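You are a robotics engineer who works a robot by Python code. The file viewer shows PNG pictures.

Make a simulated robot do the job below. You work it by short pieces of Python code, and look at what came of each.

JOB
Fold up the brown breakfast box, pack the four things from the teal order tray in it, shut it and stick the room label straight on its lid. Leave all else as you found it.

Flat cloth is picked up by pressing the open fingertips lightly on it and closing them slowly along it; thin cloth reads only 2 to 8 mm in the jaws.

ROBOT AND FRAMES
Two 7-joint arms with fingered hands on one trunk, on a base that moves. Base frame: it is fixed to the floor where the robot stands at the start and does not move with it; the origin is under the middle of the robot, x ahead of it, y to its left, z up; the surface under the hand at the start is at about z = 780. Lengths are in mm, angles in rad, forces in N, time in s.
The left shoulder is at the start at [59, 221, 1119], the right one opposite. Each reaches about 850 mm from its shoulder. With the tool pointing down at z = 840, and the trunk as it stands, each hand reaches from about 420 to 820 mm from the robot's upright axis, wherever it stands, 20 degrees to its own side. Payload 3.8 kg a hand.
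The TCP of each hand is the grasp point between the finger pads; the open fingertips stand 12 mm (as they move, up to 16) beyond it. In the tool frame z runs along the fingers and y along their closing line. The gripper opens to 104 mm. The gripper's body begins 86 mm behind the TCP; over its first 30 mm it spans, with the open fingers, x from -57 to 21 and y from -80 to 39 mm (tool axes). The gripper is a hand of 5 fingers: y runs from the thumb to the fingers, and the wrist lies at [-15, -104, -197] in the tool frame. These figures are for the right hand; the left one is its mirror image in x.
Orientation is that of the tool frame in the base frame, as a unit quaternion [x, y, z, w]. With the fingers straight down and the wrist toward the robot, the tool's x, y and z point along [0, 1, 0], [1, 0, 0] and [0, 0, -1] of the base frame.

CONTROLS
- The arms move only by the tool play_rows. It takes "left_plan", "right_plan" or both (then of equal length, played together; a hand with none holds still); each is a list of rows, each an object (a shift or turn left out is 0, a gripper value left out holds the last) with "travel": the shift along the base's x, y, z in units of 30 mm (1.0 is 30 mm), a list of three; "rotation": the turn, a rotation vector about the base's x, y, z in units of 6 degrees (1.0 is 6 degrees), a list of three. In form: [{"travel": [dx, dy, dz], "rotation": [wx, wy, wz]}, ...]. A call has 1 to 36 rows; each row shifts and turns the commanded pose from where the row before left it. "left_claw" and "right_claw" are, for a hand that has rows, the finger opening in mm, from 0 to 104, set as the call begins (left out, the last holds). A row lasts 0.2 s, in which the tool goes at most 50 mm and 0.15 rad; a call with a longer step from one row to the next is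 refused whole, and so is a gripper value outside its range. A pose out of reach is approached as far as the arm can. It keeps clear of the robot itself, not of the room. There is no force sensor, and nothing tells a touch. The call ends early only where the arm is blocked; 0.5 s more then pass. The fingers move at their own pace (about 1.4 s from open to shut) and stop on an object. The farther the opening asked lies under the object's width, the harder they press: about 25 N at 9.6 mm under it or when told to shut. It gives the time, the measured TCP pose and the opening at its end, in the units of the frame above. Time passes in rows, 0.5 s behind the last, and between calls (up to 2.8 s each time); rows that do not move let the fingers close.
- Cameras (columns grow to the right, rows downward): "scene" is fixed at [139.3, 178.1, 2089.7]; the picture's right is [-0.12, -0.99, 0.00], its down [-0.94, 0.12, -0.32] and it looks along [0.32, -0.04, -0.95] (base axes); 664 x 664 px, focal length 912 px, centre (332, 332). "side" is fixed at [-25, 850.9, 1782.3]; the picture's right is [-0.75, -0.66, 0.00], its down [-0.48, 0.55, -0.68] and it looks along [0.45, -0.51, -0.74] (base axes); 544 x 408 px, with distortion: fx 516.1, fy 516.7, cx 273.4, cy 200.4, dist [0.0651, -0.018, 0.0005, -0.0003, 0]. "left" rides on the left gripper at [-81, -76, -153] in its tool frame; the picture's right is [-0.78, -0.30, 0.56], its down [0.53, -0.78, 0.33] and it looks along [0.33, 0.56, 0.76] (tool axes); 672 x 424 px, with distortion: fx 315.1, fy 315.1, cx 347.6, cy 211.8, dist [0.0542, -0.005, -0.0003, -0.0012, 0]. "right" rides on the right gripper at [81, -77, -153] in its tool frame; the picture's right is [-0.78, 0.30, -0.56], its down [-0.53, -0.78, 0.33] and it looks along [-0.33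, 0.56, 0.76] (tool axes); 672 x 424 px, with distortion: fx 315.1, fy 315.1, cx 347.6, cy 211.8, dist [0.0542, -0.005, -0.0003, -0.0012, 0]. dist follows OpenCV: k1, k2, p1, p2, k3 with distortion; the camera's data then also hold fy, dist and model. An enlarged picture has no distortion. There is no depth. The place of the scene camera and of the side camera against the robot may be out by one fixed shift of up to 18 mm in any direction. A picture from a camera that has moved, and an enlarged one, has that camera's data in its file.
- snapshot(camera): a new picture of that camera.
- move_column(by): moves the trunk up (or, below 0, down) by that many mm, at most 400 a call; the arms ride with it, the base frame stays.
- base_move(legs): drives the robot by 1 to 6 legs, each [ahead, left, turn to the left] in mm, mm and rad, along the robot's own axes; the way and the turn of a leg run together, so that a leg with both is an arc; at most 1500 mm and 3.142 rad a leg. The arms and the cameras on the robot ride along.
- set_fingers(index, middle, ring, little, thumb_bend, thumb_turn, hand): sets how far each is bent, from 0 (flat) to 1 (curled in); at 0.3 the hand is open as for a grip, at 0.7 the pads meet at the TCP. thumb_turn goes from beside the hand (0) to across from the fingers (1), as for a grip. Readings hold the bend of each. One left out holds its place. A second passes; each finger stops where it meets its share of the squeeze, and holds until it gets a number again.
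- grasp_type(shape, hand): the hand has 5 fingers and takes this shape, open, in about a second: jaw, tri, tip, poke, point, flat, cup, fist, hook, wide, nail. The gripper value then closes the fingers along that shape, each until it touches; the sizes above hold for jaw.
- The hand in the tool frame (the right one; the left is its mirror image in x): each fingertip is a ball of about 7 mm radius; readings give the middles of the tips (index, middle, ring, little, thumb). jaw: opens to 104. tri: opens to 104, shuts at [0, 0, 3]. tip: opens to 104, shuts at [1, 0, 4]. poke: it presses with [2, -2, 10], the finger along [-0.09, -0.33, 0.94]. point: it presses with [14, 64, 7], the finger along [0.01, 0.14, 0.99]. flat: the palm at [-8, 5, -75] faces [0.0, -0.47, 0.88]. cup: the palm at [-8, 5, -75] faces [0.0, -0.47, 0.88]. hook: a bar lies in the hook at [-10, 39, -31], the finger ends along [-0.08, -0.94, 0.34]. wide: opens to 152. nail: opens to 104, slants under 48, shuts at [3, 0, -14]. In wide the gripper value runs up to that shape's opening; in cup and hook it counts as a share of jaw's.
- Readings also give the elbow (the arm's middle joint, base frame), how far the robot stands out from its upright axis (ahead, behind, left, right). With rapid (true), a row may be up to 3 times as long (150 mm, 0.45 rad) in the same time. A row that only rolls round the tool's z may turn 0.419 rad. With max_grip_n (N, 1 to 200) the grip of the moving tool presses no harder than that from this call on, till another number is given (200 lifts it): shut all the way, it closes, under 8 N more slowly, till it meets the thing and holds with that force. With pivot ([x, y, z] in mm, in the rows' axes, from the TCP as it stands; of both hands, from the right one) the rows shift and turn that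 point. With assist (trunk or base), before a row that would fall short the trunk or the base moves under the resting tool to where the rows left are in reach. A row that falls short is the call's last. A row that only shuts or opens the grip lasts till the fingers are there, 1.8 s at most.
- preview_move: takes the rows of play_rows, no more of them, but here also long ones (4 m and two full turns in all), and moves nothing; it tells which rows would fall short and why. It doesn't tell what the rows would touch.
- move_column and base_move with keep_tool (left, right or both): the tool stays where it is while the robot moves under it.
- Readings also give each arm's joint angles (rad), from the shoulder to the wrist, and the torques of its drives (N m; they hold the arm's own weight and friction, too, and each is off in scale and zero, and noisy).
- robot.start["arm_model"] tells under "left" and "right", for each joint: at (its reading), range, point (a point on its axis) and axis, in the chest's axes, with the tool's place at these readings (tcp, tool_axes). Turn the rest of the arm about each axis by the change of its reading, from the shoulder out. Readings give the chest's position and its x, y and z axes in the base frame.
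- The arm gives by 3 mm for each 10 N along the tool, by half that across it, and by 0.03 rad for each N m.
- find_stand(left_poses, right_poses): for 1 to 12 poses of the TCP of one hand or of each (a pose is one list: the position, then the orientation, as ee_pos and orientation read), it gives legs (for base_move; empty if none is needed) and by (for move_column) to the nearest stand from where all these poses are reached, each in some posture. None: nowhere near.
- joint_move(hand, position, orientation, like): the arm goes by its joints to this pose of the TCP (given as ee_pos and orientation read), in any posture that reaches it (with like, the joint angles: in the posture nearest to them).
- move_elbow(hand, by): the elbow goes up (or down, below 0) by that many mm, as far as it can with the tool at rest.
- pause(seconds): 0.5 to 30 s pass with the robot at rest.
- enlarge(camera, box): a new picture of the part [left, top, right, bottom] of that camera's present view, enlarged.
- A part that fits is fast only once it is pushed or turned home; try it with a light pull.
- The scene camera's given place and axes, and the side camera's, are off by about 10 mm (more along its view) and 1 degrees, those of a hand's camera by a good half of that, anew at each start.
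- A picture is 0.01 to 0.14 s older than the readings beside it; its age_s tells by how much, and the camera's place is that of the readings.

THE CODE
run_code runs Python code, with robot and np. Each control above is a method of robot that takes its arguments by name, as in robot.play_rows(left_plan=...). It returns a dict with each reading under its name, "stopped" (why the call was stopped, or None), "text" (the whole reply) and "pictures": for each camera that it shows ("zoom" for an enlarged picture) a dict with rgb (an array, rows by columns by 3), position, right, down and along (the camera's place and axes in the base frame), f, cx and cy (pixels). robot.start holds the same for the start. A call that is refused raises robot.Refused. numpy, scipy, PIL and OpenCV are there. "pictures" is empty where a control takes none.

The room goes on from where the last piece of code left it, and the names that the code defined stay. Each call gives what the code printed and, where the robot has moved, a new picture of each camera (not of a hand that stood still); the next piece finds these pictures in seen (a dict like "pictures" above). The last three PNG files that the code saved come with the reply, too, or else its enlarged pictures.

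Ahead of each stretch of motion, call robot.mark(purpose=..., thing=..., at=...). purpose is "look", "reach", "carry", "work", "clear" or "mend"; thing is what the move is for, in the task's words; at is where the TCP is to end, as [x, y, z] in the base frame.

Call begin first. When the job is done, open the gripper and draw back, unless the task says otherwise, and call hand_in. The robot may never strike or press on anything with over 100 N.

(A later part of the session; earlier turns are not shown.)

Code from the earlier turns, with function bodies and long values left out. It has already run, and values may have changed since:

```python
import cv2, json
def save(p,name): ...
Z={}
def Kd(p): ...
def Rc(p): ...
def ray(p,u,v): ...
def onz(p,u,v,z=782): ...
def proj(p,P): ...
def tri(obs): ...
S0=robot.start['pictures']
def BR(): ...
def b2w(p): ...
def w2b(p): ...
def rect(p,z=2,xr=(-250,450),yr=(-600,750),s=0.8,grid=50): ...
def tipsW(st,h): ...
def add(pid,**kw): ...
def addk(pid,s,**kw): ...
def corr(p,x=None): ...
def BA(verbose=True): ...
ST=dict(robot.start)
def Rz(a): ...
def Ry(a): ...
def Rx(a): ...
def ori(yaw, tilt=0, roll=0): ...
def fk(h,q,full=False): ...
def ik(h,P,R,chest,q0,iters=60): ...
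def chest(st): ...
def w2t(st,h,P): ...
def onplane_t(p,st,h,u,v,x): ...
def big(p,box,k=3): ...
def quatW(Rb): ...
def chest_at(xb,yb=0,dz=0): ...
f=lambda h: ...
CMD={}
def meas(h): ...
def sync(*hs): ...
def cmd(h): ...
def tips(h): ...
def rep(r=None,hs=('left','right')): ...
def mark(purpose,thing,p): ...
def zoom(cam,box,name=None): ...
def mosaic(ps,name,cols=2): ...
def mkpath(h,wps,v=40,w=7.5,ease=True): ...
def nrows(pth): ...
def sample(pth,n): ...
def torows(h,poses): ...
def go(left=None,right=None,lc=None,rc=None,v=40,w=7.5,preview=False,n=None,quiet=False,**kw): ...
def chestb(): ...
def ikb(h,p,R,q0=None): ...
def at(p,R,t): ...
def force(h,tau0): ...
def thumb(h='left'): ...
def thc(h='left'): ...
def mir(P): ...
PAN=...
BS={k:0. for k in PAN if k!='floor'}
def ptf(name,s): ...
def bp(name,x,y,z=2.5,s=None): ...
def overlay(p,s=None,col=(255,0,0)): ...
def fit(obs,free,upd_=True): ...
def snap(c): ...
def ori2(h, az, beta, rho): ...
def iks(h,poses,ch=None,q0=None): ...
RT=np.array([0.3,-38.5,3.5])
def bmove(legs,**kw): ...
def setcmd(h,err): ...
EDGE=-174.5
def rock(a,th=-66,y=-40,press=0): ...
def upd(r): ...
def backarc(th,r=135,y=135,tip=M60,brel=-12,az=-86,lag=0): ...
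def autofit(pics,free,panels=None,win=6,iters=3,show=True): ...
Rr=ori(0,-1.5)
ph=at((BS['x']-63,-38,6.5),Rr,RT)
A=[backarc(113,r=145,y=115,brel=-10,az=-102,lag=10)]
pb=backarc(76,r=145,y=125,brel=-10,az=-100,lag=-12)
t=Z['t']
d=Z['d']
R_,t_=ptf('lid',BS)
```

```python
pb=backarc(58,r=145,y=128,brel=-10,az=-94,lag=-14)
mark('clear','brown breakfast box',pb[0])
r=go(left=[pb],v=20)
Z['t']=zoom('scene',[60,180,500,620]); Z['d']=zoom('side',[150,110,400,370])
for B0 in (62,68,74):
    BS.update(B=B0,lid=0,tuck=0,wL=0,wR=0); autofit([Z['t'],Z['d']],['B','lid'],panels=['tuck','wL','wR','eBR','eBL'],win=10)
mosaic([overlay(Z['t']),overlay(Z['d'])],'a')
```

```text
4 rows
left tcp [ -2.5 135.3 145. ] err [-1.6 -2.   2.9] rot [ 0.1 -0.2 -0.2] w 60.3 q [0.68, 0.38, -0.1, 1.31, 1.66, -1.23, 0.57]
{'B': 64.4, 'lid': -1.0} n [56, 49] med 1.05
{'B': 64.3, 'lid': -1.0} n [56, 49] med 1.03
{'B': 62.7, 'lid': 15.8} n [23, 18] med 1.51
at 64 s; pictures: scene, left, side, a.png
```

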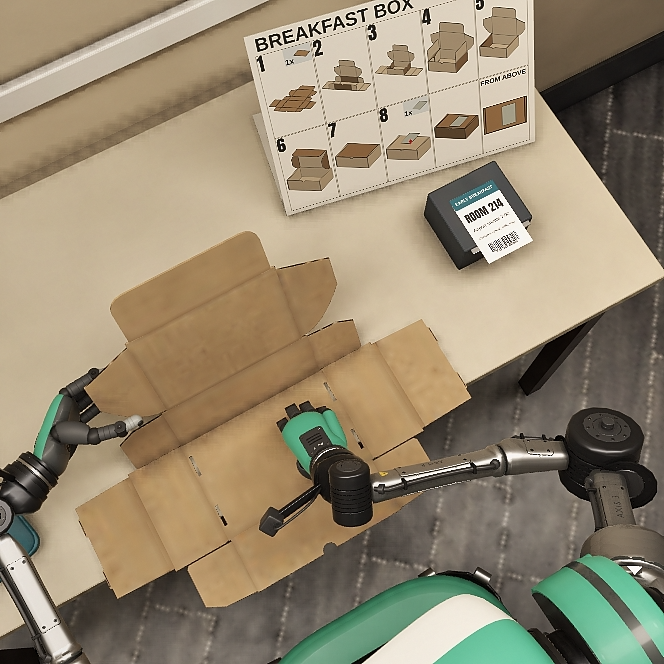

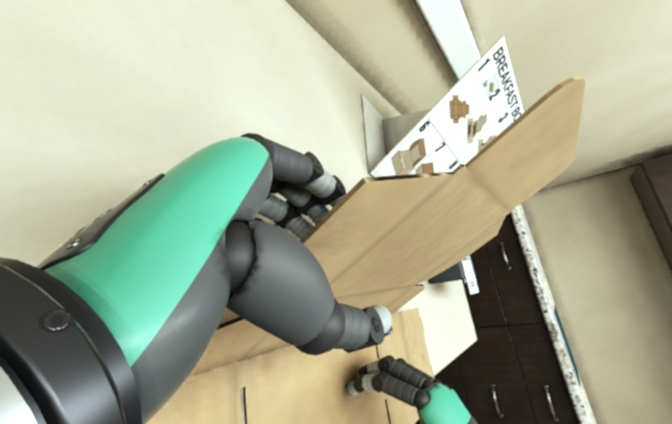

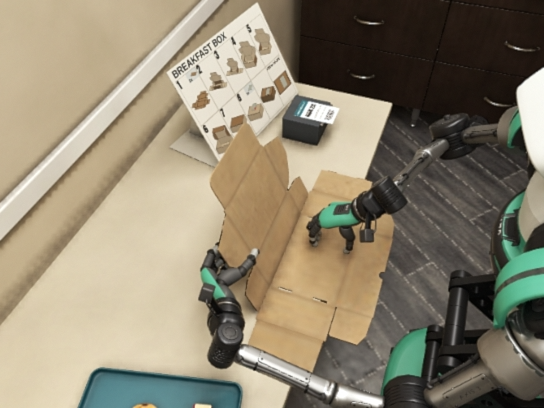

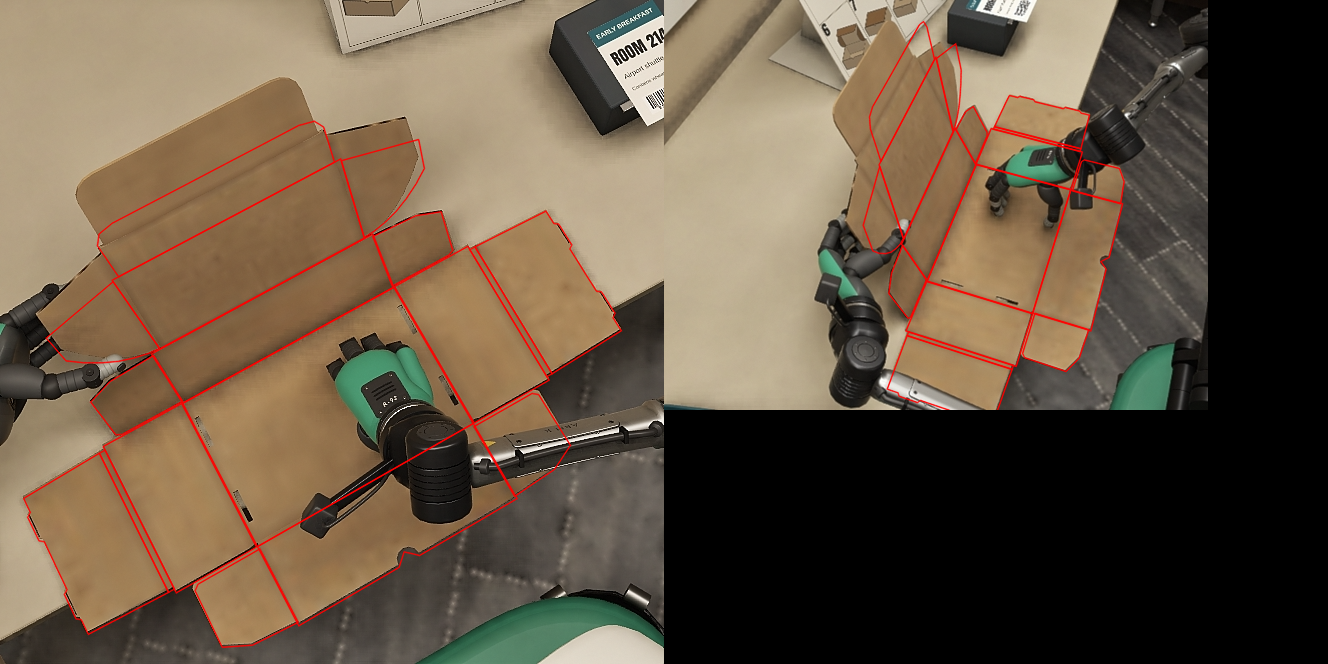

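```python
BS.update(B=64.3,lid=-1)
def handsph(h,w):
    S=[]; ty=w/2+7; s=np.radians(np.interp(w,[0,20,60,104],[52,45,18,-11])); s2=np.radians(np.interp(w,[0,20,60,104],[28,24,5,-16]))
    def chain(nm,P,rs):
        for i in range(len(P)-1):
            n=max(2,int(np.linalg.norm(P[i+1]-P[i])/7))
            for t in np.arange(n)/n: S.append((nm+str(i if t>0 or i>0 else 'tip'),P[i]+t*(P[i+1]-P[i]),rs[i]+t*(rs[i+1]-rs[i])))
    for nm,x,tz,dy,ex in (('index',6,3.5,0,0),('middle',-11,3.8,0,10),('ring',-27.5,0.3,1,6),('little',-43,np.interp(w,[0,60,104],[-12,-12,-19]),np.interp(w,[0,60,104],[3,3,-2]),0)):
        T=np.array([x,ty+dy,tz]); D=T+16*np.array([0,np.sin(s),-np.cos(s)])+[0,ex*0.4,0]; Pp=D+(25 if nm!='little' else 20)*np.array([0,np.sin(s2),-np.cos(s2)])+[0,ex*0.6,0]; M=np.array([x,33+ex*0.4-(8 if nm=='little' else 0),-75.])
        chain(nm,[T,D,Pp,M],[7,9,10,11])
    T=np.array([0,-ty-0.5,2.7]); I=np.array([0,np.interp(w,[0,104],[-17,-53]),-20.5]); M=np.array([0,np.interp(w,[0,104],[-28,-45]),-50.]); Bs=np.array([0,-30,-88.])
    chain('thumb',[T,I,M,(M+Bs)/2,Bs],[7,10.5,11.5,17,17])
    for t in np.linspace(0,1,5):
        for x in (6,-10,-26,-42): S.append(('palm',np.array([x if t<.7 else -18+(x+18)*.7,30-75*t,-80-42*t]),15))
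    S+=[('flange',np.array([-15,-62,-141.]),34),('flange',np.array([-15,-80,-165.]),38),('wrist',np.array([-15,-104,-197.]),48),('cam',np.array([87,-86,-166.]),22)]
    for t in np.linspace(0,1,6): S.append(('cambar',np.array([20,-70,-150.])+t*np.array([55,-13,-13.]),9))
    N=[a for a,b,c in S]; C=np.array([b for a,b,c in S]); Rr_=np.array([c for a,b,c in S],float)
    if h=='left': C=C*[-1,1,1]
    return N,C,Rr_
def body(h,p,R,w,arm=False):
    N,C,r=handsph(h,w); C=C@R.T+p
    if arm:
        q,e,a=ik(h,np.array(p,float),R,chestb(),ST[h+'_joint angles'],30); _,_,ps,_=fk(h,q,True); c=chestb(); el=c[1]@ps[3]+c[0]; wr=c[1]@ps[5]+c[0]
        for t in np.linspace(.1,1,10): N=N+['arm']; C=np.vstack([C,wr+t*(el-wr)]); r=np.append(r,28 if t<.9 else 55)
    return N,C,r
from matplotlib.path import Path as MP
def pdist(name,C,s=None):
    R,t=ptf(name,s or BS); L=(C-t)@R; P=np.array(PAN[name][3],float); ins=MP(P).contains_points(L[:,:2]); d=np.full(len(C),1e9)
    for a,b in zip(P,np.roll(P,-1,0)):
        e=b-a; u=np.clip((L[:,:2]-a)@e/(e@e),0,1); d=np.minimum(d,np.linalg.norm(L[:,:2]-a-u[:,None]*e,axis=1))
    d[ins]=0; return np.hypot(d,np.maximum(np.abs(L[:,2]-1.25)-1.25,0))
def clear(h,p,R,w,s=None,other=None,lim=12,arm=False,tag=''):
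    N,C,r=body(h,np.array(p,float),R,w,arm); out=[]
    for n in PAN:
        d=pdist(n,C,s)-r; i=d.argmin()
        if d[i]<lim: out.append(f'{n}:{N[i]} {d[i]:.0f}')
    d=np.where(C[:,0]>EDGE,C[:,2],np.hypot(EDGE-C[:,0],np.maximum(C[:,2],0)))-r; i=d.argmin()
    if d[i]<lim: out.append(f'table:{N[i]} {d[i]:.0f}')
    if other is not None:
        N2,C2,r2=other; D=np.linalg.norm(C[:,None]-C2[None],axis=2)-r[:,None]-r2[None]; i,j=np.unravel_index(D.argmin(),D.shape)
        if D[i,j]<40: out.append(f'HAND {N[i]}-{N2[j]} {D[i,j]:.0f}')
    print(tag,h,np.array(p,float),out)
def drawh(im,pic,h,w=None,pose=None):
    p,R=pose or meas(h); N,C,r=body(h,p,R,ST[h+'_gripper_width'] if w is None else w); q=corr(pic); uv=proj(q,b2w(C)); dist=np.linalg.norm(b2w(C)-q['position'],axis=1)
    m=np.zeros(im.shape[:2],'uint8')
    for (u,v),d,rr in zip(uv,dist,r):
        if abs(u)<3000: cv2.circle(m,(int(u),int(v)),int(rr*q['f']/d),255,-1)
    im[cv2.Canny(m,50,100)>0]=(0,255,255); return im
Z['t']=zoom('scene',[0,340,400,620]); Z['d']=zoom('side',[200,170,420,380])
ims=[]
for k in 'td':
    im=np.ascontiguousarray(np.asarray(Z[k]['rgb']).astype('uint8')).copy(); drawh(im,Z[k],'left'); drawh(im,Z[k],'right'); ims.append(im)
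mosaic(ims,'a')
```

```text
Traceback (most recent call last):
  File "code53", line 27, in <module>
    from matplotlib.path import Path as MP
ModuleNotFoundError: No module named 'matplotlib'
at 64 s; pictures: none, as the robot has not moved
```

```python
def pdist(name,C,s=None):
    R,t=ptf(name,s or BS); L=(C-t)@R; P=np.array(PAN[name][3],float); ins=np.zeros(len(C),bool); d=np.full(len(C),1e9)
    for a,b in zip(P,np.roll(P,-1,0)):
        e=b-a; u=np.clip((L[:,:2]-a)@e/(e@e),0,1); d=np.minimum(d,np.linalg.norm(L[:,:2]-a-u[:,None]*e,axis=1))
        if e[1]!=0: ins^=((a[1]>L[:,1])!=(b[1]>L[:,1]))&(L[:,0]<a[0]+(L[:,1]-a[1])*e[0]/e[1])
    d[ins]=0; return np.hypot(d,np.maximum(np.abs(L[:,2]-1.25)-1.25,0))
def clear(h,p,R,w,s=None,other=None,lim=12,arm=False,tag=''):
    N,C,r=body(h,np.array(p,float),R,w,arm); out=[]
    for n in PAN:
        d=pdist(n,C,s)-r; i=d.argmin()
        if d[i]<lim: out.append(f'{n}:{N[i]} {d[i]:.0f}')
    d=np.where(C[:,0]>EDGE,C[:,2],np.hypot(EDGE-C[:,0],np.maximum(C[:,2],0)))-r; i=d.argmin()
    if d[i]<lim: out.append(f'table:{N[i]} {d[i]:.0f}')
    if other is not None:
        N2,C2,r2=other; D=np.linalg.norm(C[:,None]-C2[None],axis=2)-r[:,None]-r2[None]; i,j=np.unravel_index(D.argmin(),D.shape)
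        if D[i,j]<40: out.append(f'HAND {N[i]}-{N2[j]} {D[i,j]:.0f}')
    print(tag,h,np.array(p,float),out)
def drawh(im,pic,h,w=None,pose=None):
    p,R=pose or meas(h); N,C,r=body(h,p,R,ST[h+'_gripper_width'] if w is None else w); q=corr(pic); uv=proj(q,b2w(C)); dist=np.linalg.norm(b2w(C)-q['position'],axis=1)
    m=np.zeros(im.shape[:2],'uint8')
    for (u,v),d,rr in zip(uv,dist,r):
        if abs(u)<3000: cv2.circle(m,(int(u),int(v)),int(rr*q['f']/d),255,-1)
    im[cv2.Canny(m,50,100)>0]=(0,255,255); return im
def SS(**k): s=dict(BS); s.update(k); return s
Z['t']=zoom('scene',[0,340,400,620]); Z['d']=zoom('side',[200,170,420,380])
ims=[]
for k in 'td':
    im=np.ascontiguousarray(np.asarray(Z[k]['rgb']).astype('uint8')).copy(); drawh(im,Z[k],'left'); drawh(im,Z[k],'right'); ims.append(im)
mosaic(ims,'a')
T0=np.array([0,-7.8,2.7])
for yw,tl in [(35,42),(25,48),(45,45)]:
    Rr=ori(yw,tl); pr=at((-155,5,11),Rr,T0); iks('right',[(pr,Rr)])
    clear('right',pr,Rr,0,SS(B=131,lid=5),arm=True,lim=20)
    pl,Rl=backarc(135,r=140,y=115,brel=-10,az=-104,lag=14,tip=np.array([11,27,3.8])); clear('left',pl,Rl,40,SS(B=131,lid=5),other=body('right',pr,Rr,0,True),arm=True)
iks('left',[(pl,Rl)])
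```

```text
[-151.7    7.3   18.2] [0.45, 0.82, -1.07, 2.15, -0.65, -0.54, 1.33] 0.0 0.0 elbow [-469.5 -413.3  133.7] wrist [-314.9 -125.2   95. ]
 right [-151.7    7.3   18.2] ['floor:thumbtip 2', 'B:little1 8', 'lid:palm -10', 'table:thumbtip 4']
 left [-176.3  120.5  104. ] ['lid:indextip 5', 'wL:ringtip -4']
[-152.1    6.4   18.6] [0.37, 0.73, -1.1, 2.12, -0.99, -0.73, 1.53] 0.0 0.0 elbow [-484.4 -393.1  111.8] wrist [-342.   -98.7   73.1]
 right [-152.1    6.4   18.6] ['floor:thumbtip 2', 'F:thumb2 19', 'B:ring1 16', 'lid:palm 4', 'table:thumbtip 4']
 left [-176.3  120.5  104. ] ['lid:indextip 5', 'wL:ringtip -4']
[-152.4    7.5   18.4] [0.38, 0.84, -0.94, 2.08, -0.66, -0.23, 1.33] 0.0 0.0 elbow [-481.9 -418.7  134.6] wrist [-292.7 -153.9   84.1]
 right [-152.4    7.5   18.4] ['floor:thumbtip 2', 'B:little1 4', 'lid:palm -13', 'table:thumbtip 4']
 left [-176.3  120.5  104. ] ['lid:indextip 5', 'wL:ringtip -4']
[-176.3  120.5  104. ] [-0.04, 0.27, 0.16, 1.96, 1.82, -1.09, -0.38] 0.0 0.0 elbow [-580.1  306.4   60.2] wrist [-254.1  330.3  100.3]
at 64 s; pictures: a.png
```

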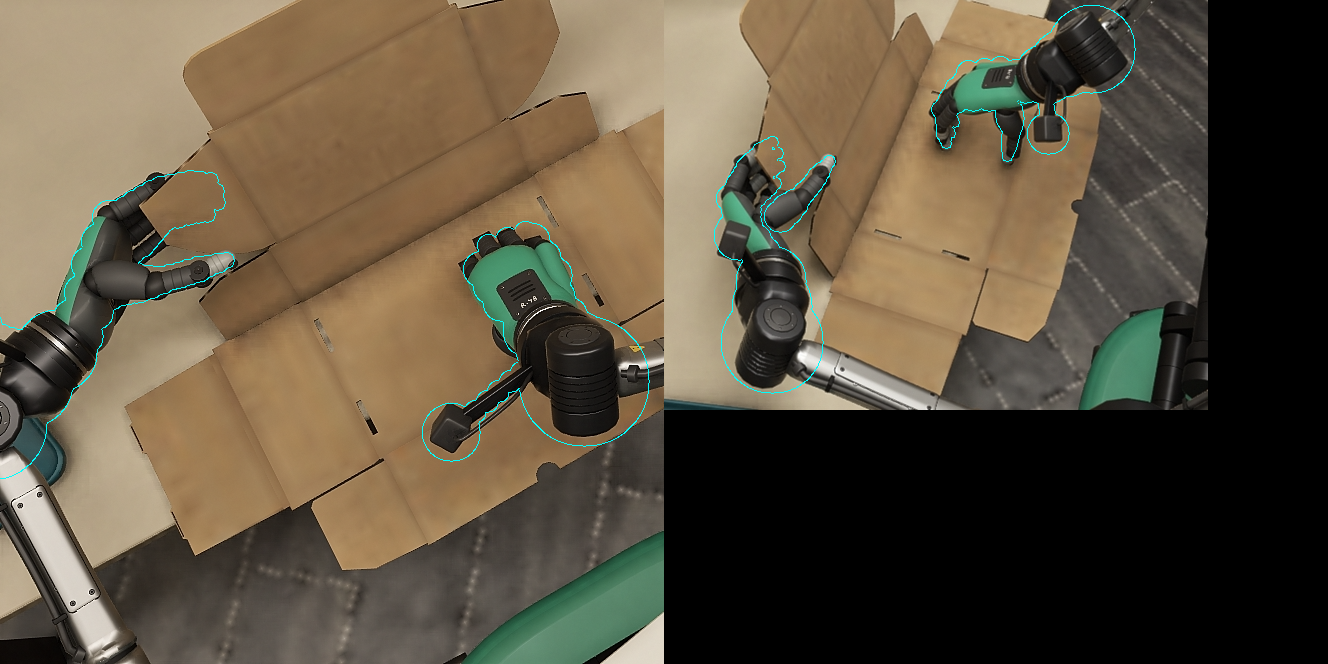

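```python
Rr=ori(14,50); pr=at((-160,5,11),Rr,T0)
M50=np.array([11,32,3.8])
pl,Rl=backarc(134,r=140,y=115,brel=-10,az=-104,lag=12,tip=M50)
clear('right',pr-[0,0,6],Rr,0,SS(B=131,lid=5),arm=True,lim=20); clear('left',pl,Rl,50,SS(B=131,lid=5),other=body('right',pr,Rr,0,True),arm=True,lim=20)
Rp=[(cmd('right')[0]+[0,0,16],None,10),(pr+[0,-15,18],ori(8,28)),(pr+[0,0,12],Rr),(pr+[0,0,-5],None,6)]
txt=robot.preview_move(right_plan=torows('right',sample(mkpath('right',Rp),14)))['text']; print(txt)
if 'every row is in reach' in txt:
    mark('reach','brown breakfast box',pr)
    go(right=Rp[:1],quiet=True)
    r=go(right=Rp[1:],rc=0); print(tips('right'),ST['right_joint torques'],ST['right_fingertips'])
```

```text
right [-157.1    5.7   12.7] ['floor:thumbtip -4', 'F:thumb1 9', 'lid:middle2 17', 'table:thumbtip -2']
 left [-178.7  121.4  102.7] ['lid:middletip 6', 'wL:ringtip -2']
every row is in reach
right fingertips at the last pose, as now bent (base frame): [[366.0, 255.0, 819.0], [376.0, 241.0, 819.0], [383.0, 226.0, 821.0], [385.0, 209.0, 831.0], [329.0, 221.0, 762.0]]
11 rows
right tcp [-157.5    4.1   14.5] err [-0.4 -1.6  0.8] rot [ 0.1 -0.2  0.3] w 0.0 q [0.73, 0.69, -1.56, 2.08, -1.0, -1.22, 1.72]
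[[-152.5   10.8   15.7]
 [-151.3   -4.9   13.8]
 [-148.1  -21.8   17.6]
 [-153.1  -38.5   26.7]
 [-158.2    3.8   12.2]] [9.91, 1.08, 4.54, 3.54, -0.49, -0.13, 0.03] [[5.3, 5.1, 4.2], [-10.3, 1.9, 3.4], [-27.4, 4.2, 0.1], [-42.4, 5.4, -12.6], [-0.1, -2.2, 0.9]]
at 68 s; pictures: scene, right, side
```

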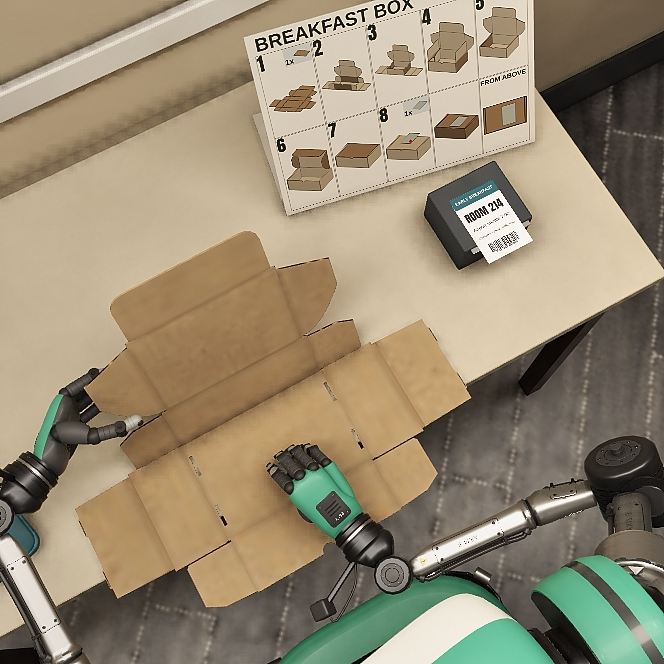

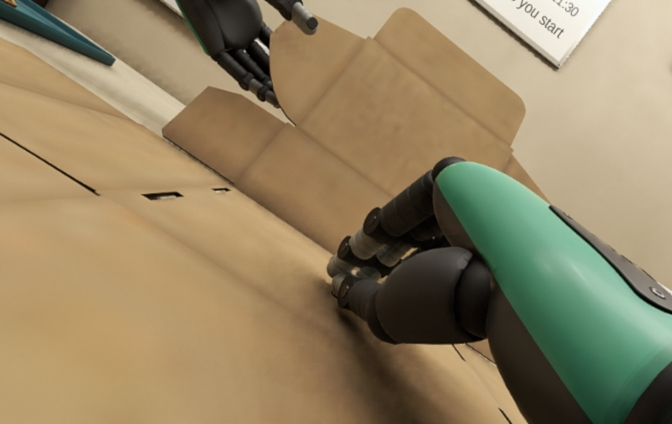

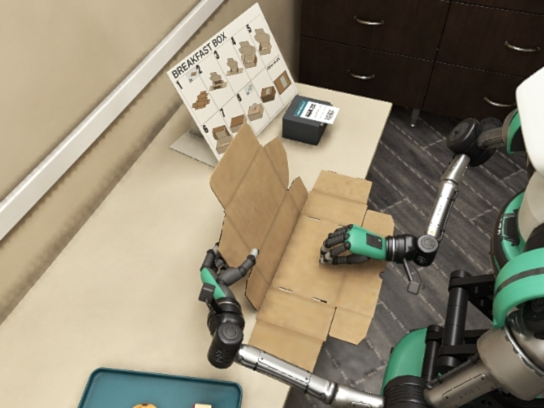

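```python
Z['n1']=zoom('right',[440,0,640,110],'a')
print(w2b(ray(corr(dict(seen['right'],cam='right')),540,20)[0]), BR().T@ray(corr(dict(seen['right'],cam='right')),540,20)[1])
```

```text
[-335.4   42.6   55. ] [ 0.8 -0.2  0.6]
at 68 s; pictures: a.png
```

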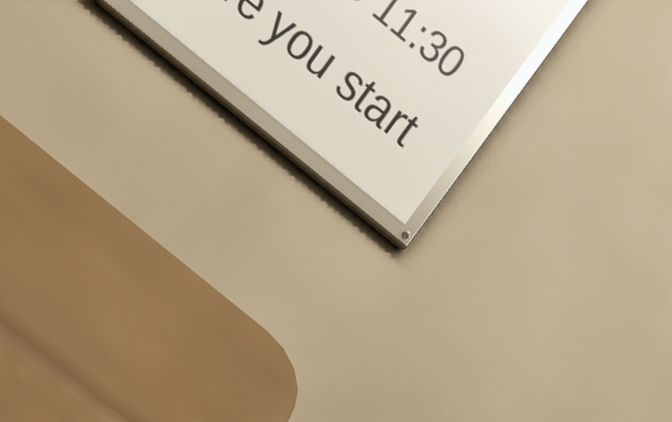

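```python
t0=np.array(ST['right_joint torques'])
A=[backarc(a,r=142,y=115,brel=-10,az=az,lag=lg,tip=M50) for a,az,lg in [(66,-96,-8),(80,-98,0),(95,-100,6),(110,-102,9),(122,-103,11),(134,-104,12)]]
mark('work','brown breakfast box',A[-1][0])
go(right=[(cmd('right')[0]+[0,0,-6.5],None,3)],left=A[:1],lc=50); print(tips('right')[[1,4]],'F',force('right',t0))
r=go(left=A[1:],v=22,w=7)
print(tips('right')[[1,4]],'F',force('right',t0))
BS.update(B=129,lid=5)
Z['t1']=zoom('scene',[60,240,500,664]); Z['d1x']=zoom('side',[220,110,440,380])
pic_r=snap('right')
mosaic([overlay(Z['t1']),overlay(Z['d1x'])],'a')
```

```text
4 rows
left tcp [-15.  121.4 149.9] err [ 0.4 -1.6  2.2] rot [ 0.2 -0.  -0. ] w 49.7 q [0.64, 0.39, -0.11, 1.42, 1.62, -1.2, 0.61]
right tcp [-158.     3.8   10.8] err [-0.8 -1.9  3.6] rot [ 0.3 -0.5  0.2] w 0.0 q [0.73, 0.69, -1.56, 2.06, -1.01, -1.22, 1.73]
[[-150.4   -5.9   11.3]
 [-157.2    3.2   11.8]] F [3.6 2.  4.7]
10 rows
left tcp [-179.7  119.6  104.8] err [ 0.4 -1.8  0.6] rot [-0.1 -0.2  0.3] w 49.5 q [-0.05, 0.24, 0.18, 1.98, 1.8, -1.12, -0.39]
[[-150.8   -5.5   10.3]
 [-157.3    2.4   11.2]] F [4.1 3.  4.1]
at 73 s; pictures: scene, right, left, side, a.png
```

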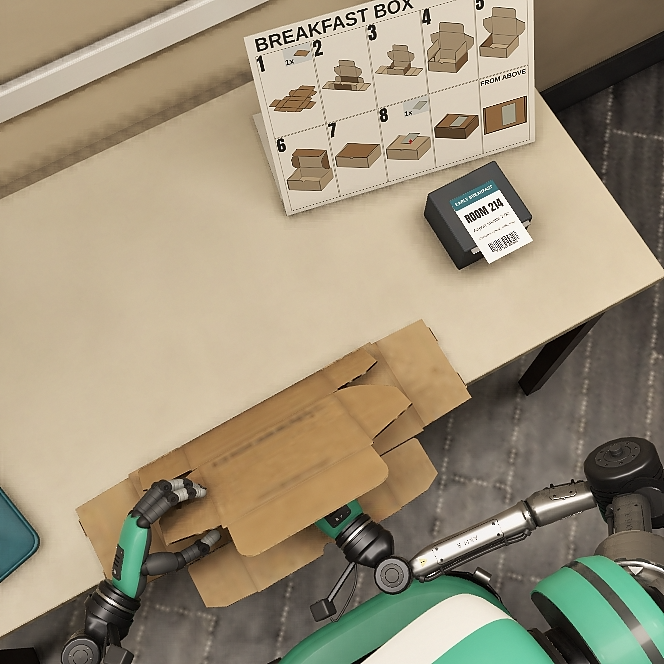

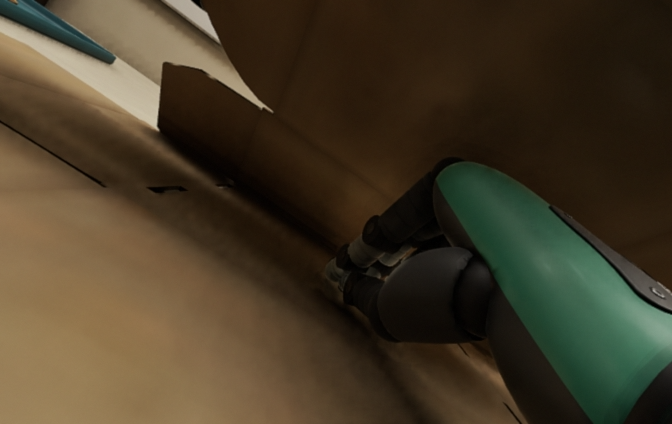

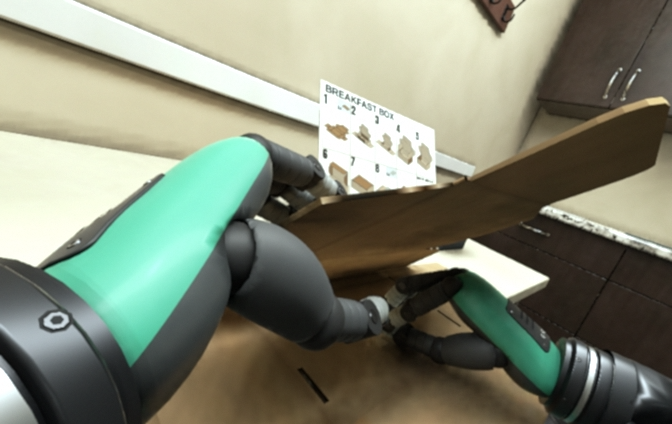

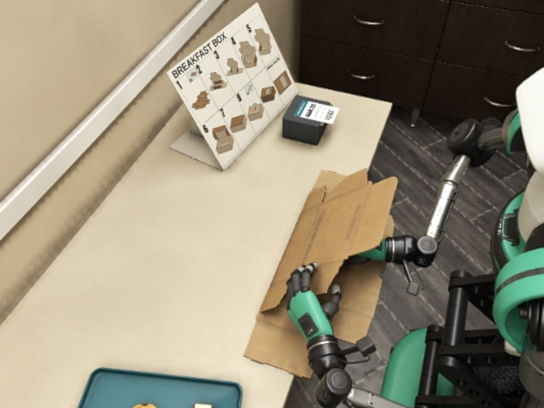

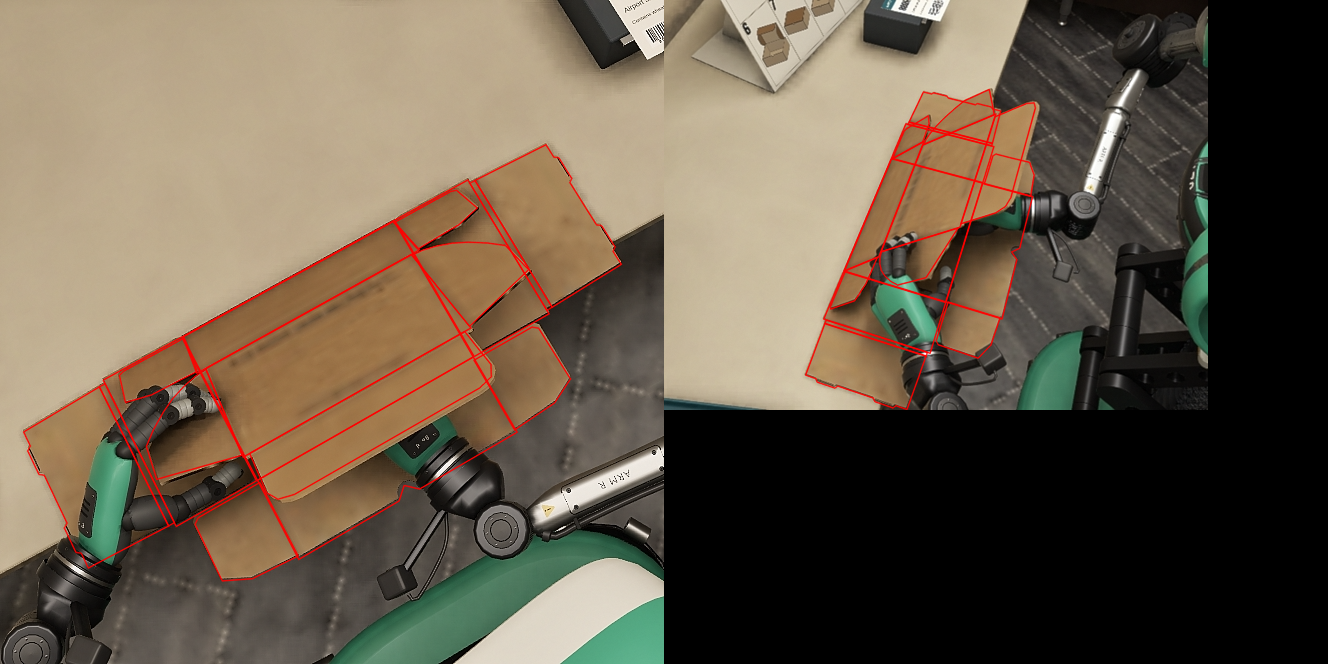

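```python
A=[backarc(a,r=142,y=y,brel=-10,az=az,lag=lg,tip=M50) for a,y,az,lg in [(115,115,-102,9),(95,118,-100,0),(76,130,-98,-10)]]
mark('clear','brown breakfast box',A[-1][0])
r=go(left=A,v=28)
Z['t']=zoom('scene',[60,180,500,620]); Z['d']=zoom('side',[150,110,400,370])
def scan(pics,key,vals,free,panels,win=8):
    best=None; b0=dict(BS)
    import io,contextlib
    for v in vals:
        BS.update(b0); BS[key]=v; f=io.StringIO()
        with contextlib.redirect_stdout(f): autofit(pics,free,panels,win)
        s=f.getvalue().strip(); n=sum(eval(s.split(' n ')[1].split(' med')[0])); med=float(s.split('med')[1])
        sc_=n/(1+med)
        if best is None or sc_>best[0]: best=(sc_,dict(BS),s)
    BS.update(best[1]); print(best[2])
BS.update(lid=0); scan([Z['t'],Z['d']],'B',[78,82,86,90,94],['B','lid'],['tuck','wL','wR','eBR','eBL'])
mosaic([overlay(Z['t']),overlay(Z['d'])],'a')
```

```text
7 rows
left tcp [-42.3 136.  149.4] err [-0.5 -1.7 -2.1] rot [ 0.1 -0.1 -0.4] w 50.1 q [0.52, 0.42, -0.04, 1.53, 1.69, -1.18, 0.4]
{'B': 85.8, 'lid': -0.7} n [53, 47] med 0.89
at 74 s; pictures: scene, left, side, a.png
```

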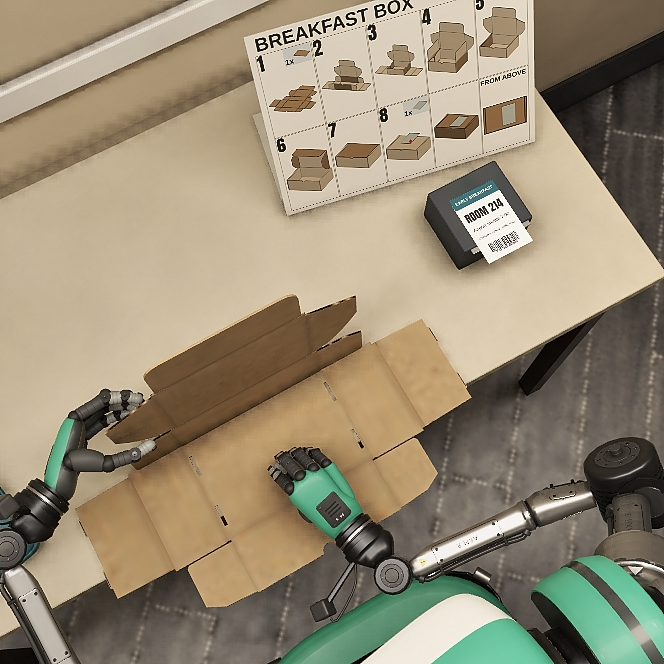

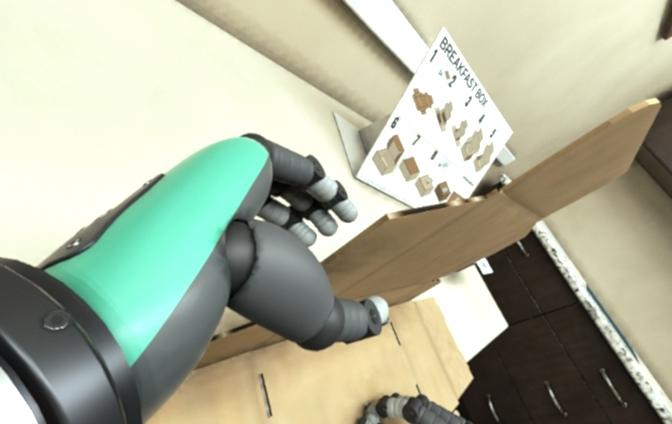

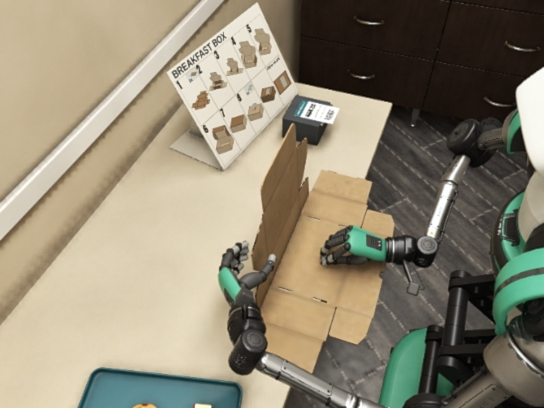

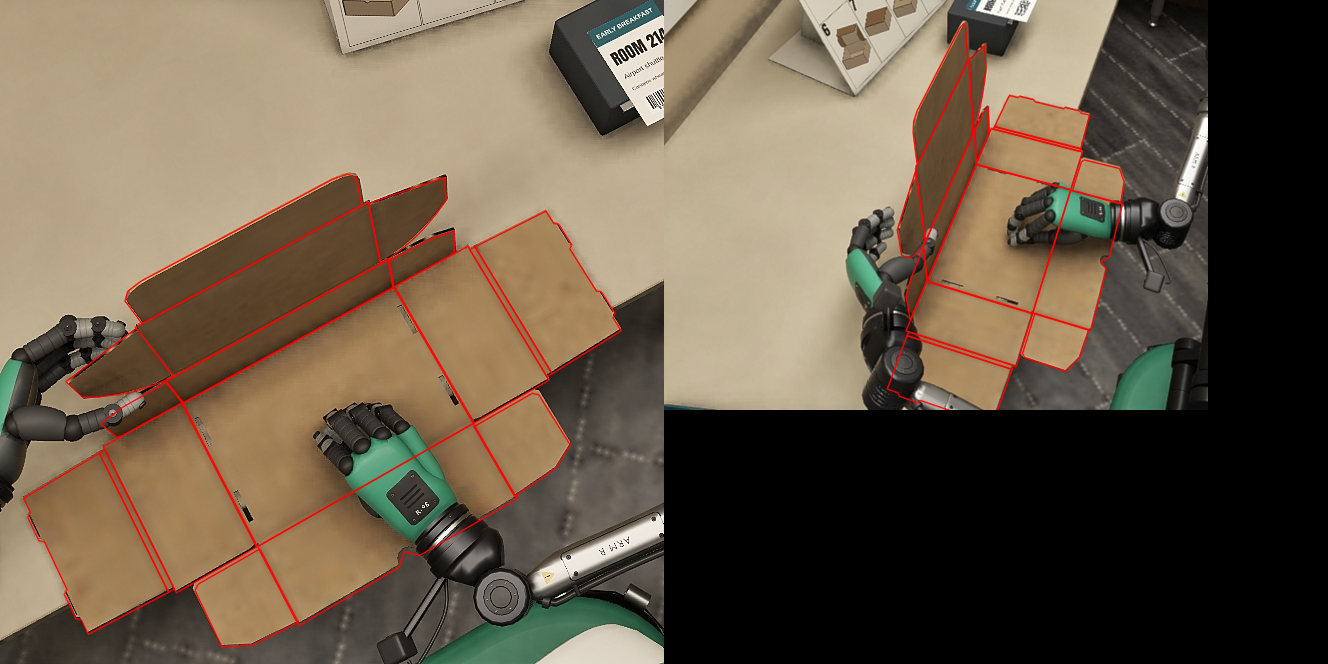

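```python
def tipv(h,f,w):
    ty=w/2+7; v={'index':[6,ty,3.5],'middle':[-11,ty,3.8],'ring':[-27.5,ty+1,0.3],'thumb':[0,-ty-0.5,2.7]}[f]
    return np.array(v,float)*([-1,1,1] if h=='left' else 1)
def touch(h,R,w,f,panel,uv,s,side=-1,gap=0):
    Rp,t=ptf(panel,s); n=Rp@[0,0,side]; P=Rp@[uv[0],uv[1],0 if side<0 else 2.5]+t
    p=at(P+n*7,R,tipv(h,f,w)); N,C,r=handsph(h,w); sel=np.array([(a.startswith('thumb'))==(f=='thumb') for a in N])
    for k in range(60):
        d=(pdist(panel,C[sel]@R.T+p,s)-r[sel]).min()
        if d>-0.3: break
        p=p+n*1.0
    return p+n*gap,R
BS.update(B=86,lid=-0.7)
oth=body('right',*meas('right'),0,True)
EB=[]
for e,az,rr in [(0,-88,50),(25,-86,50),(50,-84,50),(75,-82,48),(100,-80,46),(128,-80,44)]:
    s=SS(eBL=e,B=86 if e==0 else 91); R=ori2('left',az,14,90)
    p,R=touch('left',R,50,'middle','eBL',(78+46,116+rr),s); EB.append((p,R)); clear('left',p,R,50,s,oth,arm=True,tag=str(e))
pre=[(cmd('left')[0]+[6,62,-8],None),(EB[0][0]+[10,42,22],EB[0][1]),(EB[0][0]+[10,14,2],EB[0][1])]
for p,R in pre: clear('left',p,cmd('left')[1] if R is None else R,50,BS,arm=True,tag='pre')
iks('left',EB)
print('tray corner',w2b(onz(corr(S0['scene']|{'cam':'scene'}),38,545,795)),w2b(onz(corr(Z['d5']),488,335,795)),w2b(onz(corr(Z['d5']),70,292,795)))
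```

```text
0 left [-78.4 163.4  58.3] ['eBL:indextip -0']
25 left [-104.4  161.2   58.9] ['eBL:indextip -0', 'SL:littletip 11']
50 left [-122.5  151.4   58.5] ['eBL:indextip 0', 'SL:littletip 10']
75 left [-134.4  133.6   58.3] ['eBL:indextip 1', 'SL:littletip 10']
100 left [-138.3  112.3   58.3] ['eBL:indextip 0', 'SL:littletip 10']
128 left [-132.8   90.8   58.3] ['floor:littletip 11', 'eBL:indextip 0', 'SL:littletip 10']
pre left [-35.9 199.7 143.5] []
pre left [-68.4 205.4  80.3] []
pre left [-68.4 177.4  60.3] ['eBL:indextip 10']
[-78.4 163.4  58.3] [0.18, 0.37, 0.08, 1.69, 1.6, -0.97, 0.17] 0.0 0.0 elbow [-517.4  331.4   70. ] wrist [-189.7  354.7   91.5]
[-104.4  161.2   58.9] [0.06, 0.37, 0.1, 1.81, 1.58, -0.92, 0.21] 0.0 0.0 elbow [-550.2  331.8   68.4] wrist [-222.2  348.5   92. ]
[-122.5  151.4   58.5] [-0.03, 0.37, 0.1, 1.91, 1.55, -0.85, 0.24] 0.0 0.0 elbow [-575.4  331.3   69.5] wrist [-246.9  334.5   91.7]
[-134.4  133.6   58.3] [-0.1, 0.38, 0.05, 1.99, 1.5, -0.75, 0.29] 0.0 0.0 elbow [-593.1  333.5   72.7] wrist [-265.1  312.3   91.5]
[-138.3  112.3   58.3] [-0.12, 0.42, -0.03, 2.04, 1.43, -0.62, 0.37] 0.0 0.0 elbow [-599.4  341.7   77.3] wrist [-275.1  286.3   91.4]
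[-132.8   90.8   58.3] [-0.08, 0.47, -0.13, 2.04, 1.37, -0.53, 0.46] 0.0 0.0 elbow [-587.   351.9   80. ] wrist [-269.7  264.8   91.5]
tray corner [-90.4 349.1  15. ] [-86.  344.6  15. ] [194.6 417.1  15. ]
at 74 s; pictures: none, as the robot has not moved
```

```python
mark('work','brown breakfast box',EB[-1][0])
go(left=[(pre[0][0],None,30),(pre[1][0],pre[1][1],30),(pre[2][0],None,18),(EB[0][0]+[8,0,0],None,10)]+[(p,R,13) for p,R in EB],right=[(cmd('right')[0]+[0,0,-2],None)])
BS.update(eBL=128,B=90)
Z['t']=zoom('scene',[80,330,380,630]); rt=snap('right')
mosaic([overlay(Z['t']),overlay(rt)],'a')
```

```text
19 rows
left tcp [-133.5   89.7   60.2] err [-0.7 -1.1  1.9] rot [ 0.1 -0.  -0. ] w 49.1 q [-0.09, 0.26, -0.01, 2.05, 1.27, -0.72, 0.4]
right tcp [-157.1    4.4    8.9] err [ 0.1 -1.3  3.7] rot [ 0.4 -0.4  0.2] w 0.0 q [0.74, 0.69, -1.58, 2.06, -1.01, -1.23, 1.74]
at 79 s; pictures: scene, left, side, a.png
```

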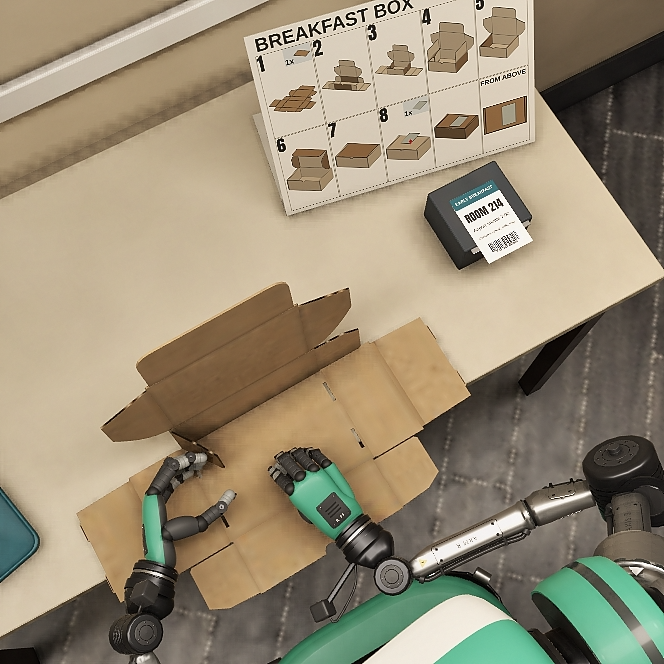

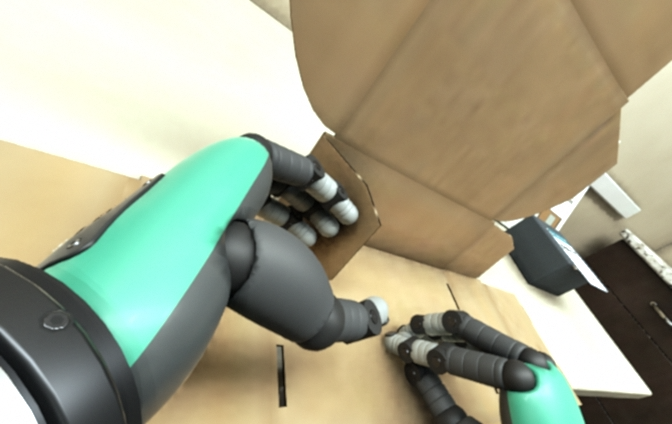

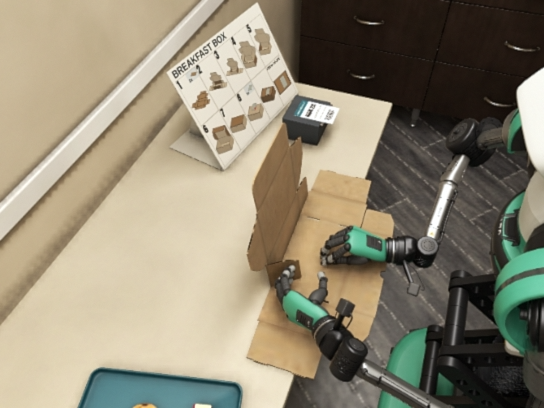

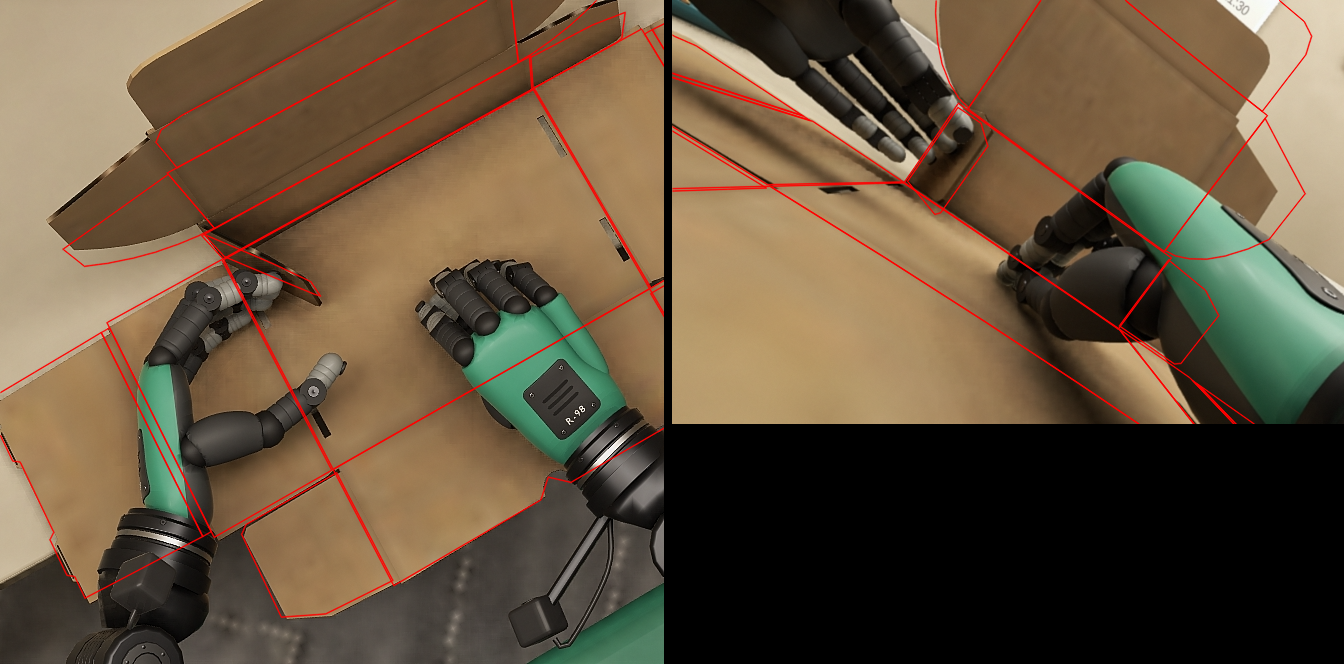

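```python
Z['t']=zoom('scene',[60,240,500,664]); BS.update(B=83,eBL=130)
autofit([Z['t']],['x','y','yaw','B'],panels=['IL','IR','F','eFL','eFR','tuck','wL','wR'],win=5)
BS.update(B=86,eBL=86)
Rh=ori(90,0,0); ph=bp('floor',14,-35,0)+[0,0,14]
wH=70
oth=body('right',ph,Rh,wH,True); clear('right',ph,Rh,wH,SS(F=134),arm=True,lim=25); iks('right',[(ph,Rh)])
FW=[]
for a,az,be,rho,rr,f in [(0,-84,-4,90,68,'index'),(22,-82,-2,90,68,'index'),(45,-76,2,88,66,'index'),(70,-68,6,85,66,'index'),(92,-60,10,80,66,'index'),(114,-56,14,70,70,'index'),(134,-54,18,58,72,'index')]:
    s=SS(F=a); R=ori2('left',az,be,rho)
    p,R=touch('left',R,90,f,'F',(-78-rr,80),s); FW.append((p,R)); clear('left',p,R,90,s,oth,arm=True,tag=str(a))
iks('left',FW)
```

```text
{'x': -134.6, 'y': -4.7, 'yaw': 1.8, 'B': 82.1} n [84] med 0.71
 right [-119.5  -39.3   14. ] ['floor:middletip 1', 'F:index2 20', 'B:little1 12', 'lid:palm 12', 'wR:wrist 19', 'table:middletip 3']
[-119.5  -39.3   14. ] [1.66, 0.71, -1.83, 1.65, -1.15, 0.77, 2.27] 0.0 0.0 elbow [-304.5 -384.8  312.9] wrist [-104.6 -143.7  211.3]
0 left [-335.1   68.2  -14.2] ['F:index1 0', 'eFL:index2 1']
22 left [-333.6   66.6   12. ] ['F:index1 0', 'eFL:index1 3']
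45 left [-318.9   62.2   34.5] ['F:indextip -0', 'eFL:index1 5']
70 left [-294.9   56.8   50.5] ['F:indextip 0', 'eFL:middle1 7']
92 left [-270.8   52.6   53.8] ['F:ringtip 0', 'eFL:ring1 8']
114 left [-253.8   54.2   53.9] ['F:ringtip 1', 'eFL:littletip 3']
134 left [-229.5   60.4   45.9] ['F:littletip -0', 'eFL:littletip -1']
[-335.1   68.2  -14.2] [-0.66, 0.04, 0.06, 1.96, 2.04, -0.98, -0.53] 0.0 0.0 elbow [-744.7  233.2  120.7] wrist [-459.5  252.   -42.9]
[-333.6   66.6   12. ] [-0.73, 0.05, 0.05, 2.1, 2.01, -0.88, -0.49] 0.0 0.0 elbow [-759.9  237.4  135.4] wrist [-464.5  246.9   -9.8]
[-318.9   62.2   34.5] [-0.79, 0.07, -0.01, 2.23, 1.98, -0.7, -0.52] 0.0 0.0 elbow [-771.7  240.4  148.5] wrist [-467.6  229.    22.7]
[-294.9   56.8   50.5] [-0.8, 0.08, -0.1, 2.31, 1.95, -0.46, -0.61] 0.0 0.0 elbow [-774.4  241.9  151.9] wrist [-464.7  202.6   47.2]
[-270.8   52.6   53.8] [-0.78, 0.03, -0.18, 2.32, 1.95, -0.31, -0.78] 0.0 0.0 elbow [-770.3  225.5  146.1] wrist [-457.7  175.7   55.6]
[-253.8   54.2   53.9] [-0.73, -0.02, -0.18, 2.3, 1.99, -0.31, -1.01] 0.0 0.0 elbow [-760.9  211.   136.3] wrist [-444.8  170.9   53.3]
[-229.5   60.4   45.9] [-0.62, -0.02, -0.13, 2.23, 1.98, -0.37, -1.16] 0.0 0.0 elbow [-737.2  212.3  114.3] wrist [-417.4  181.8   42.1]
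at 79 s; pictures: 159_zoom.png
```

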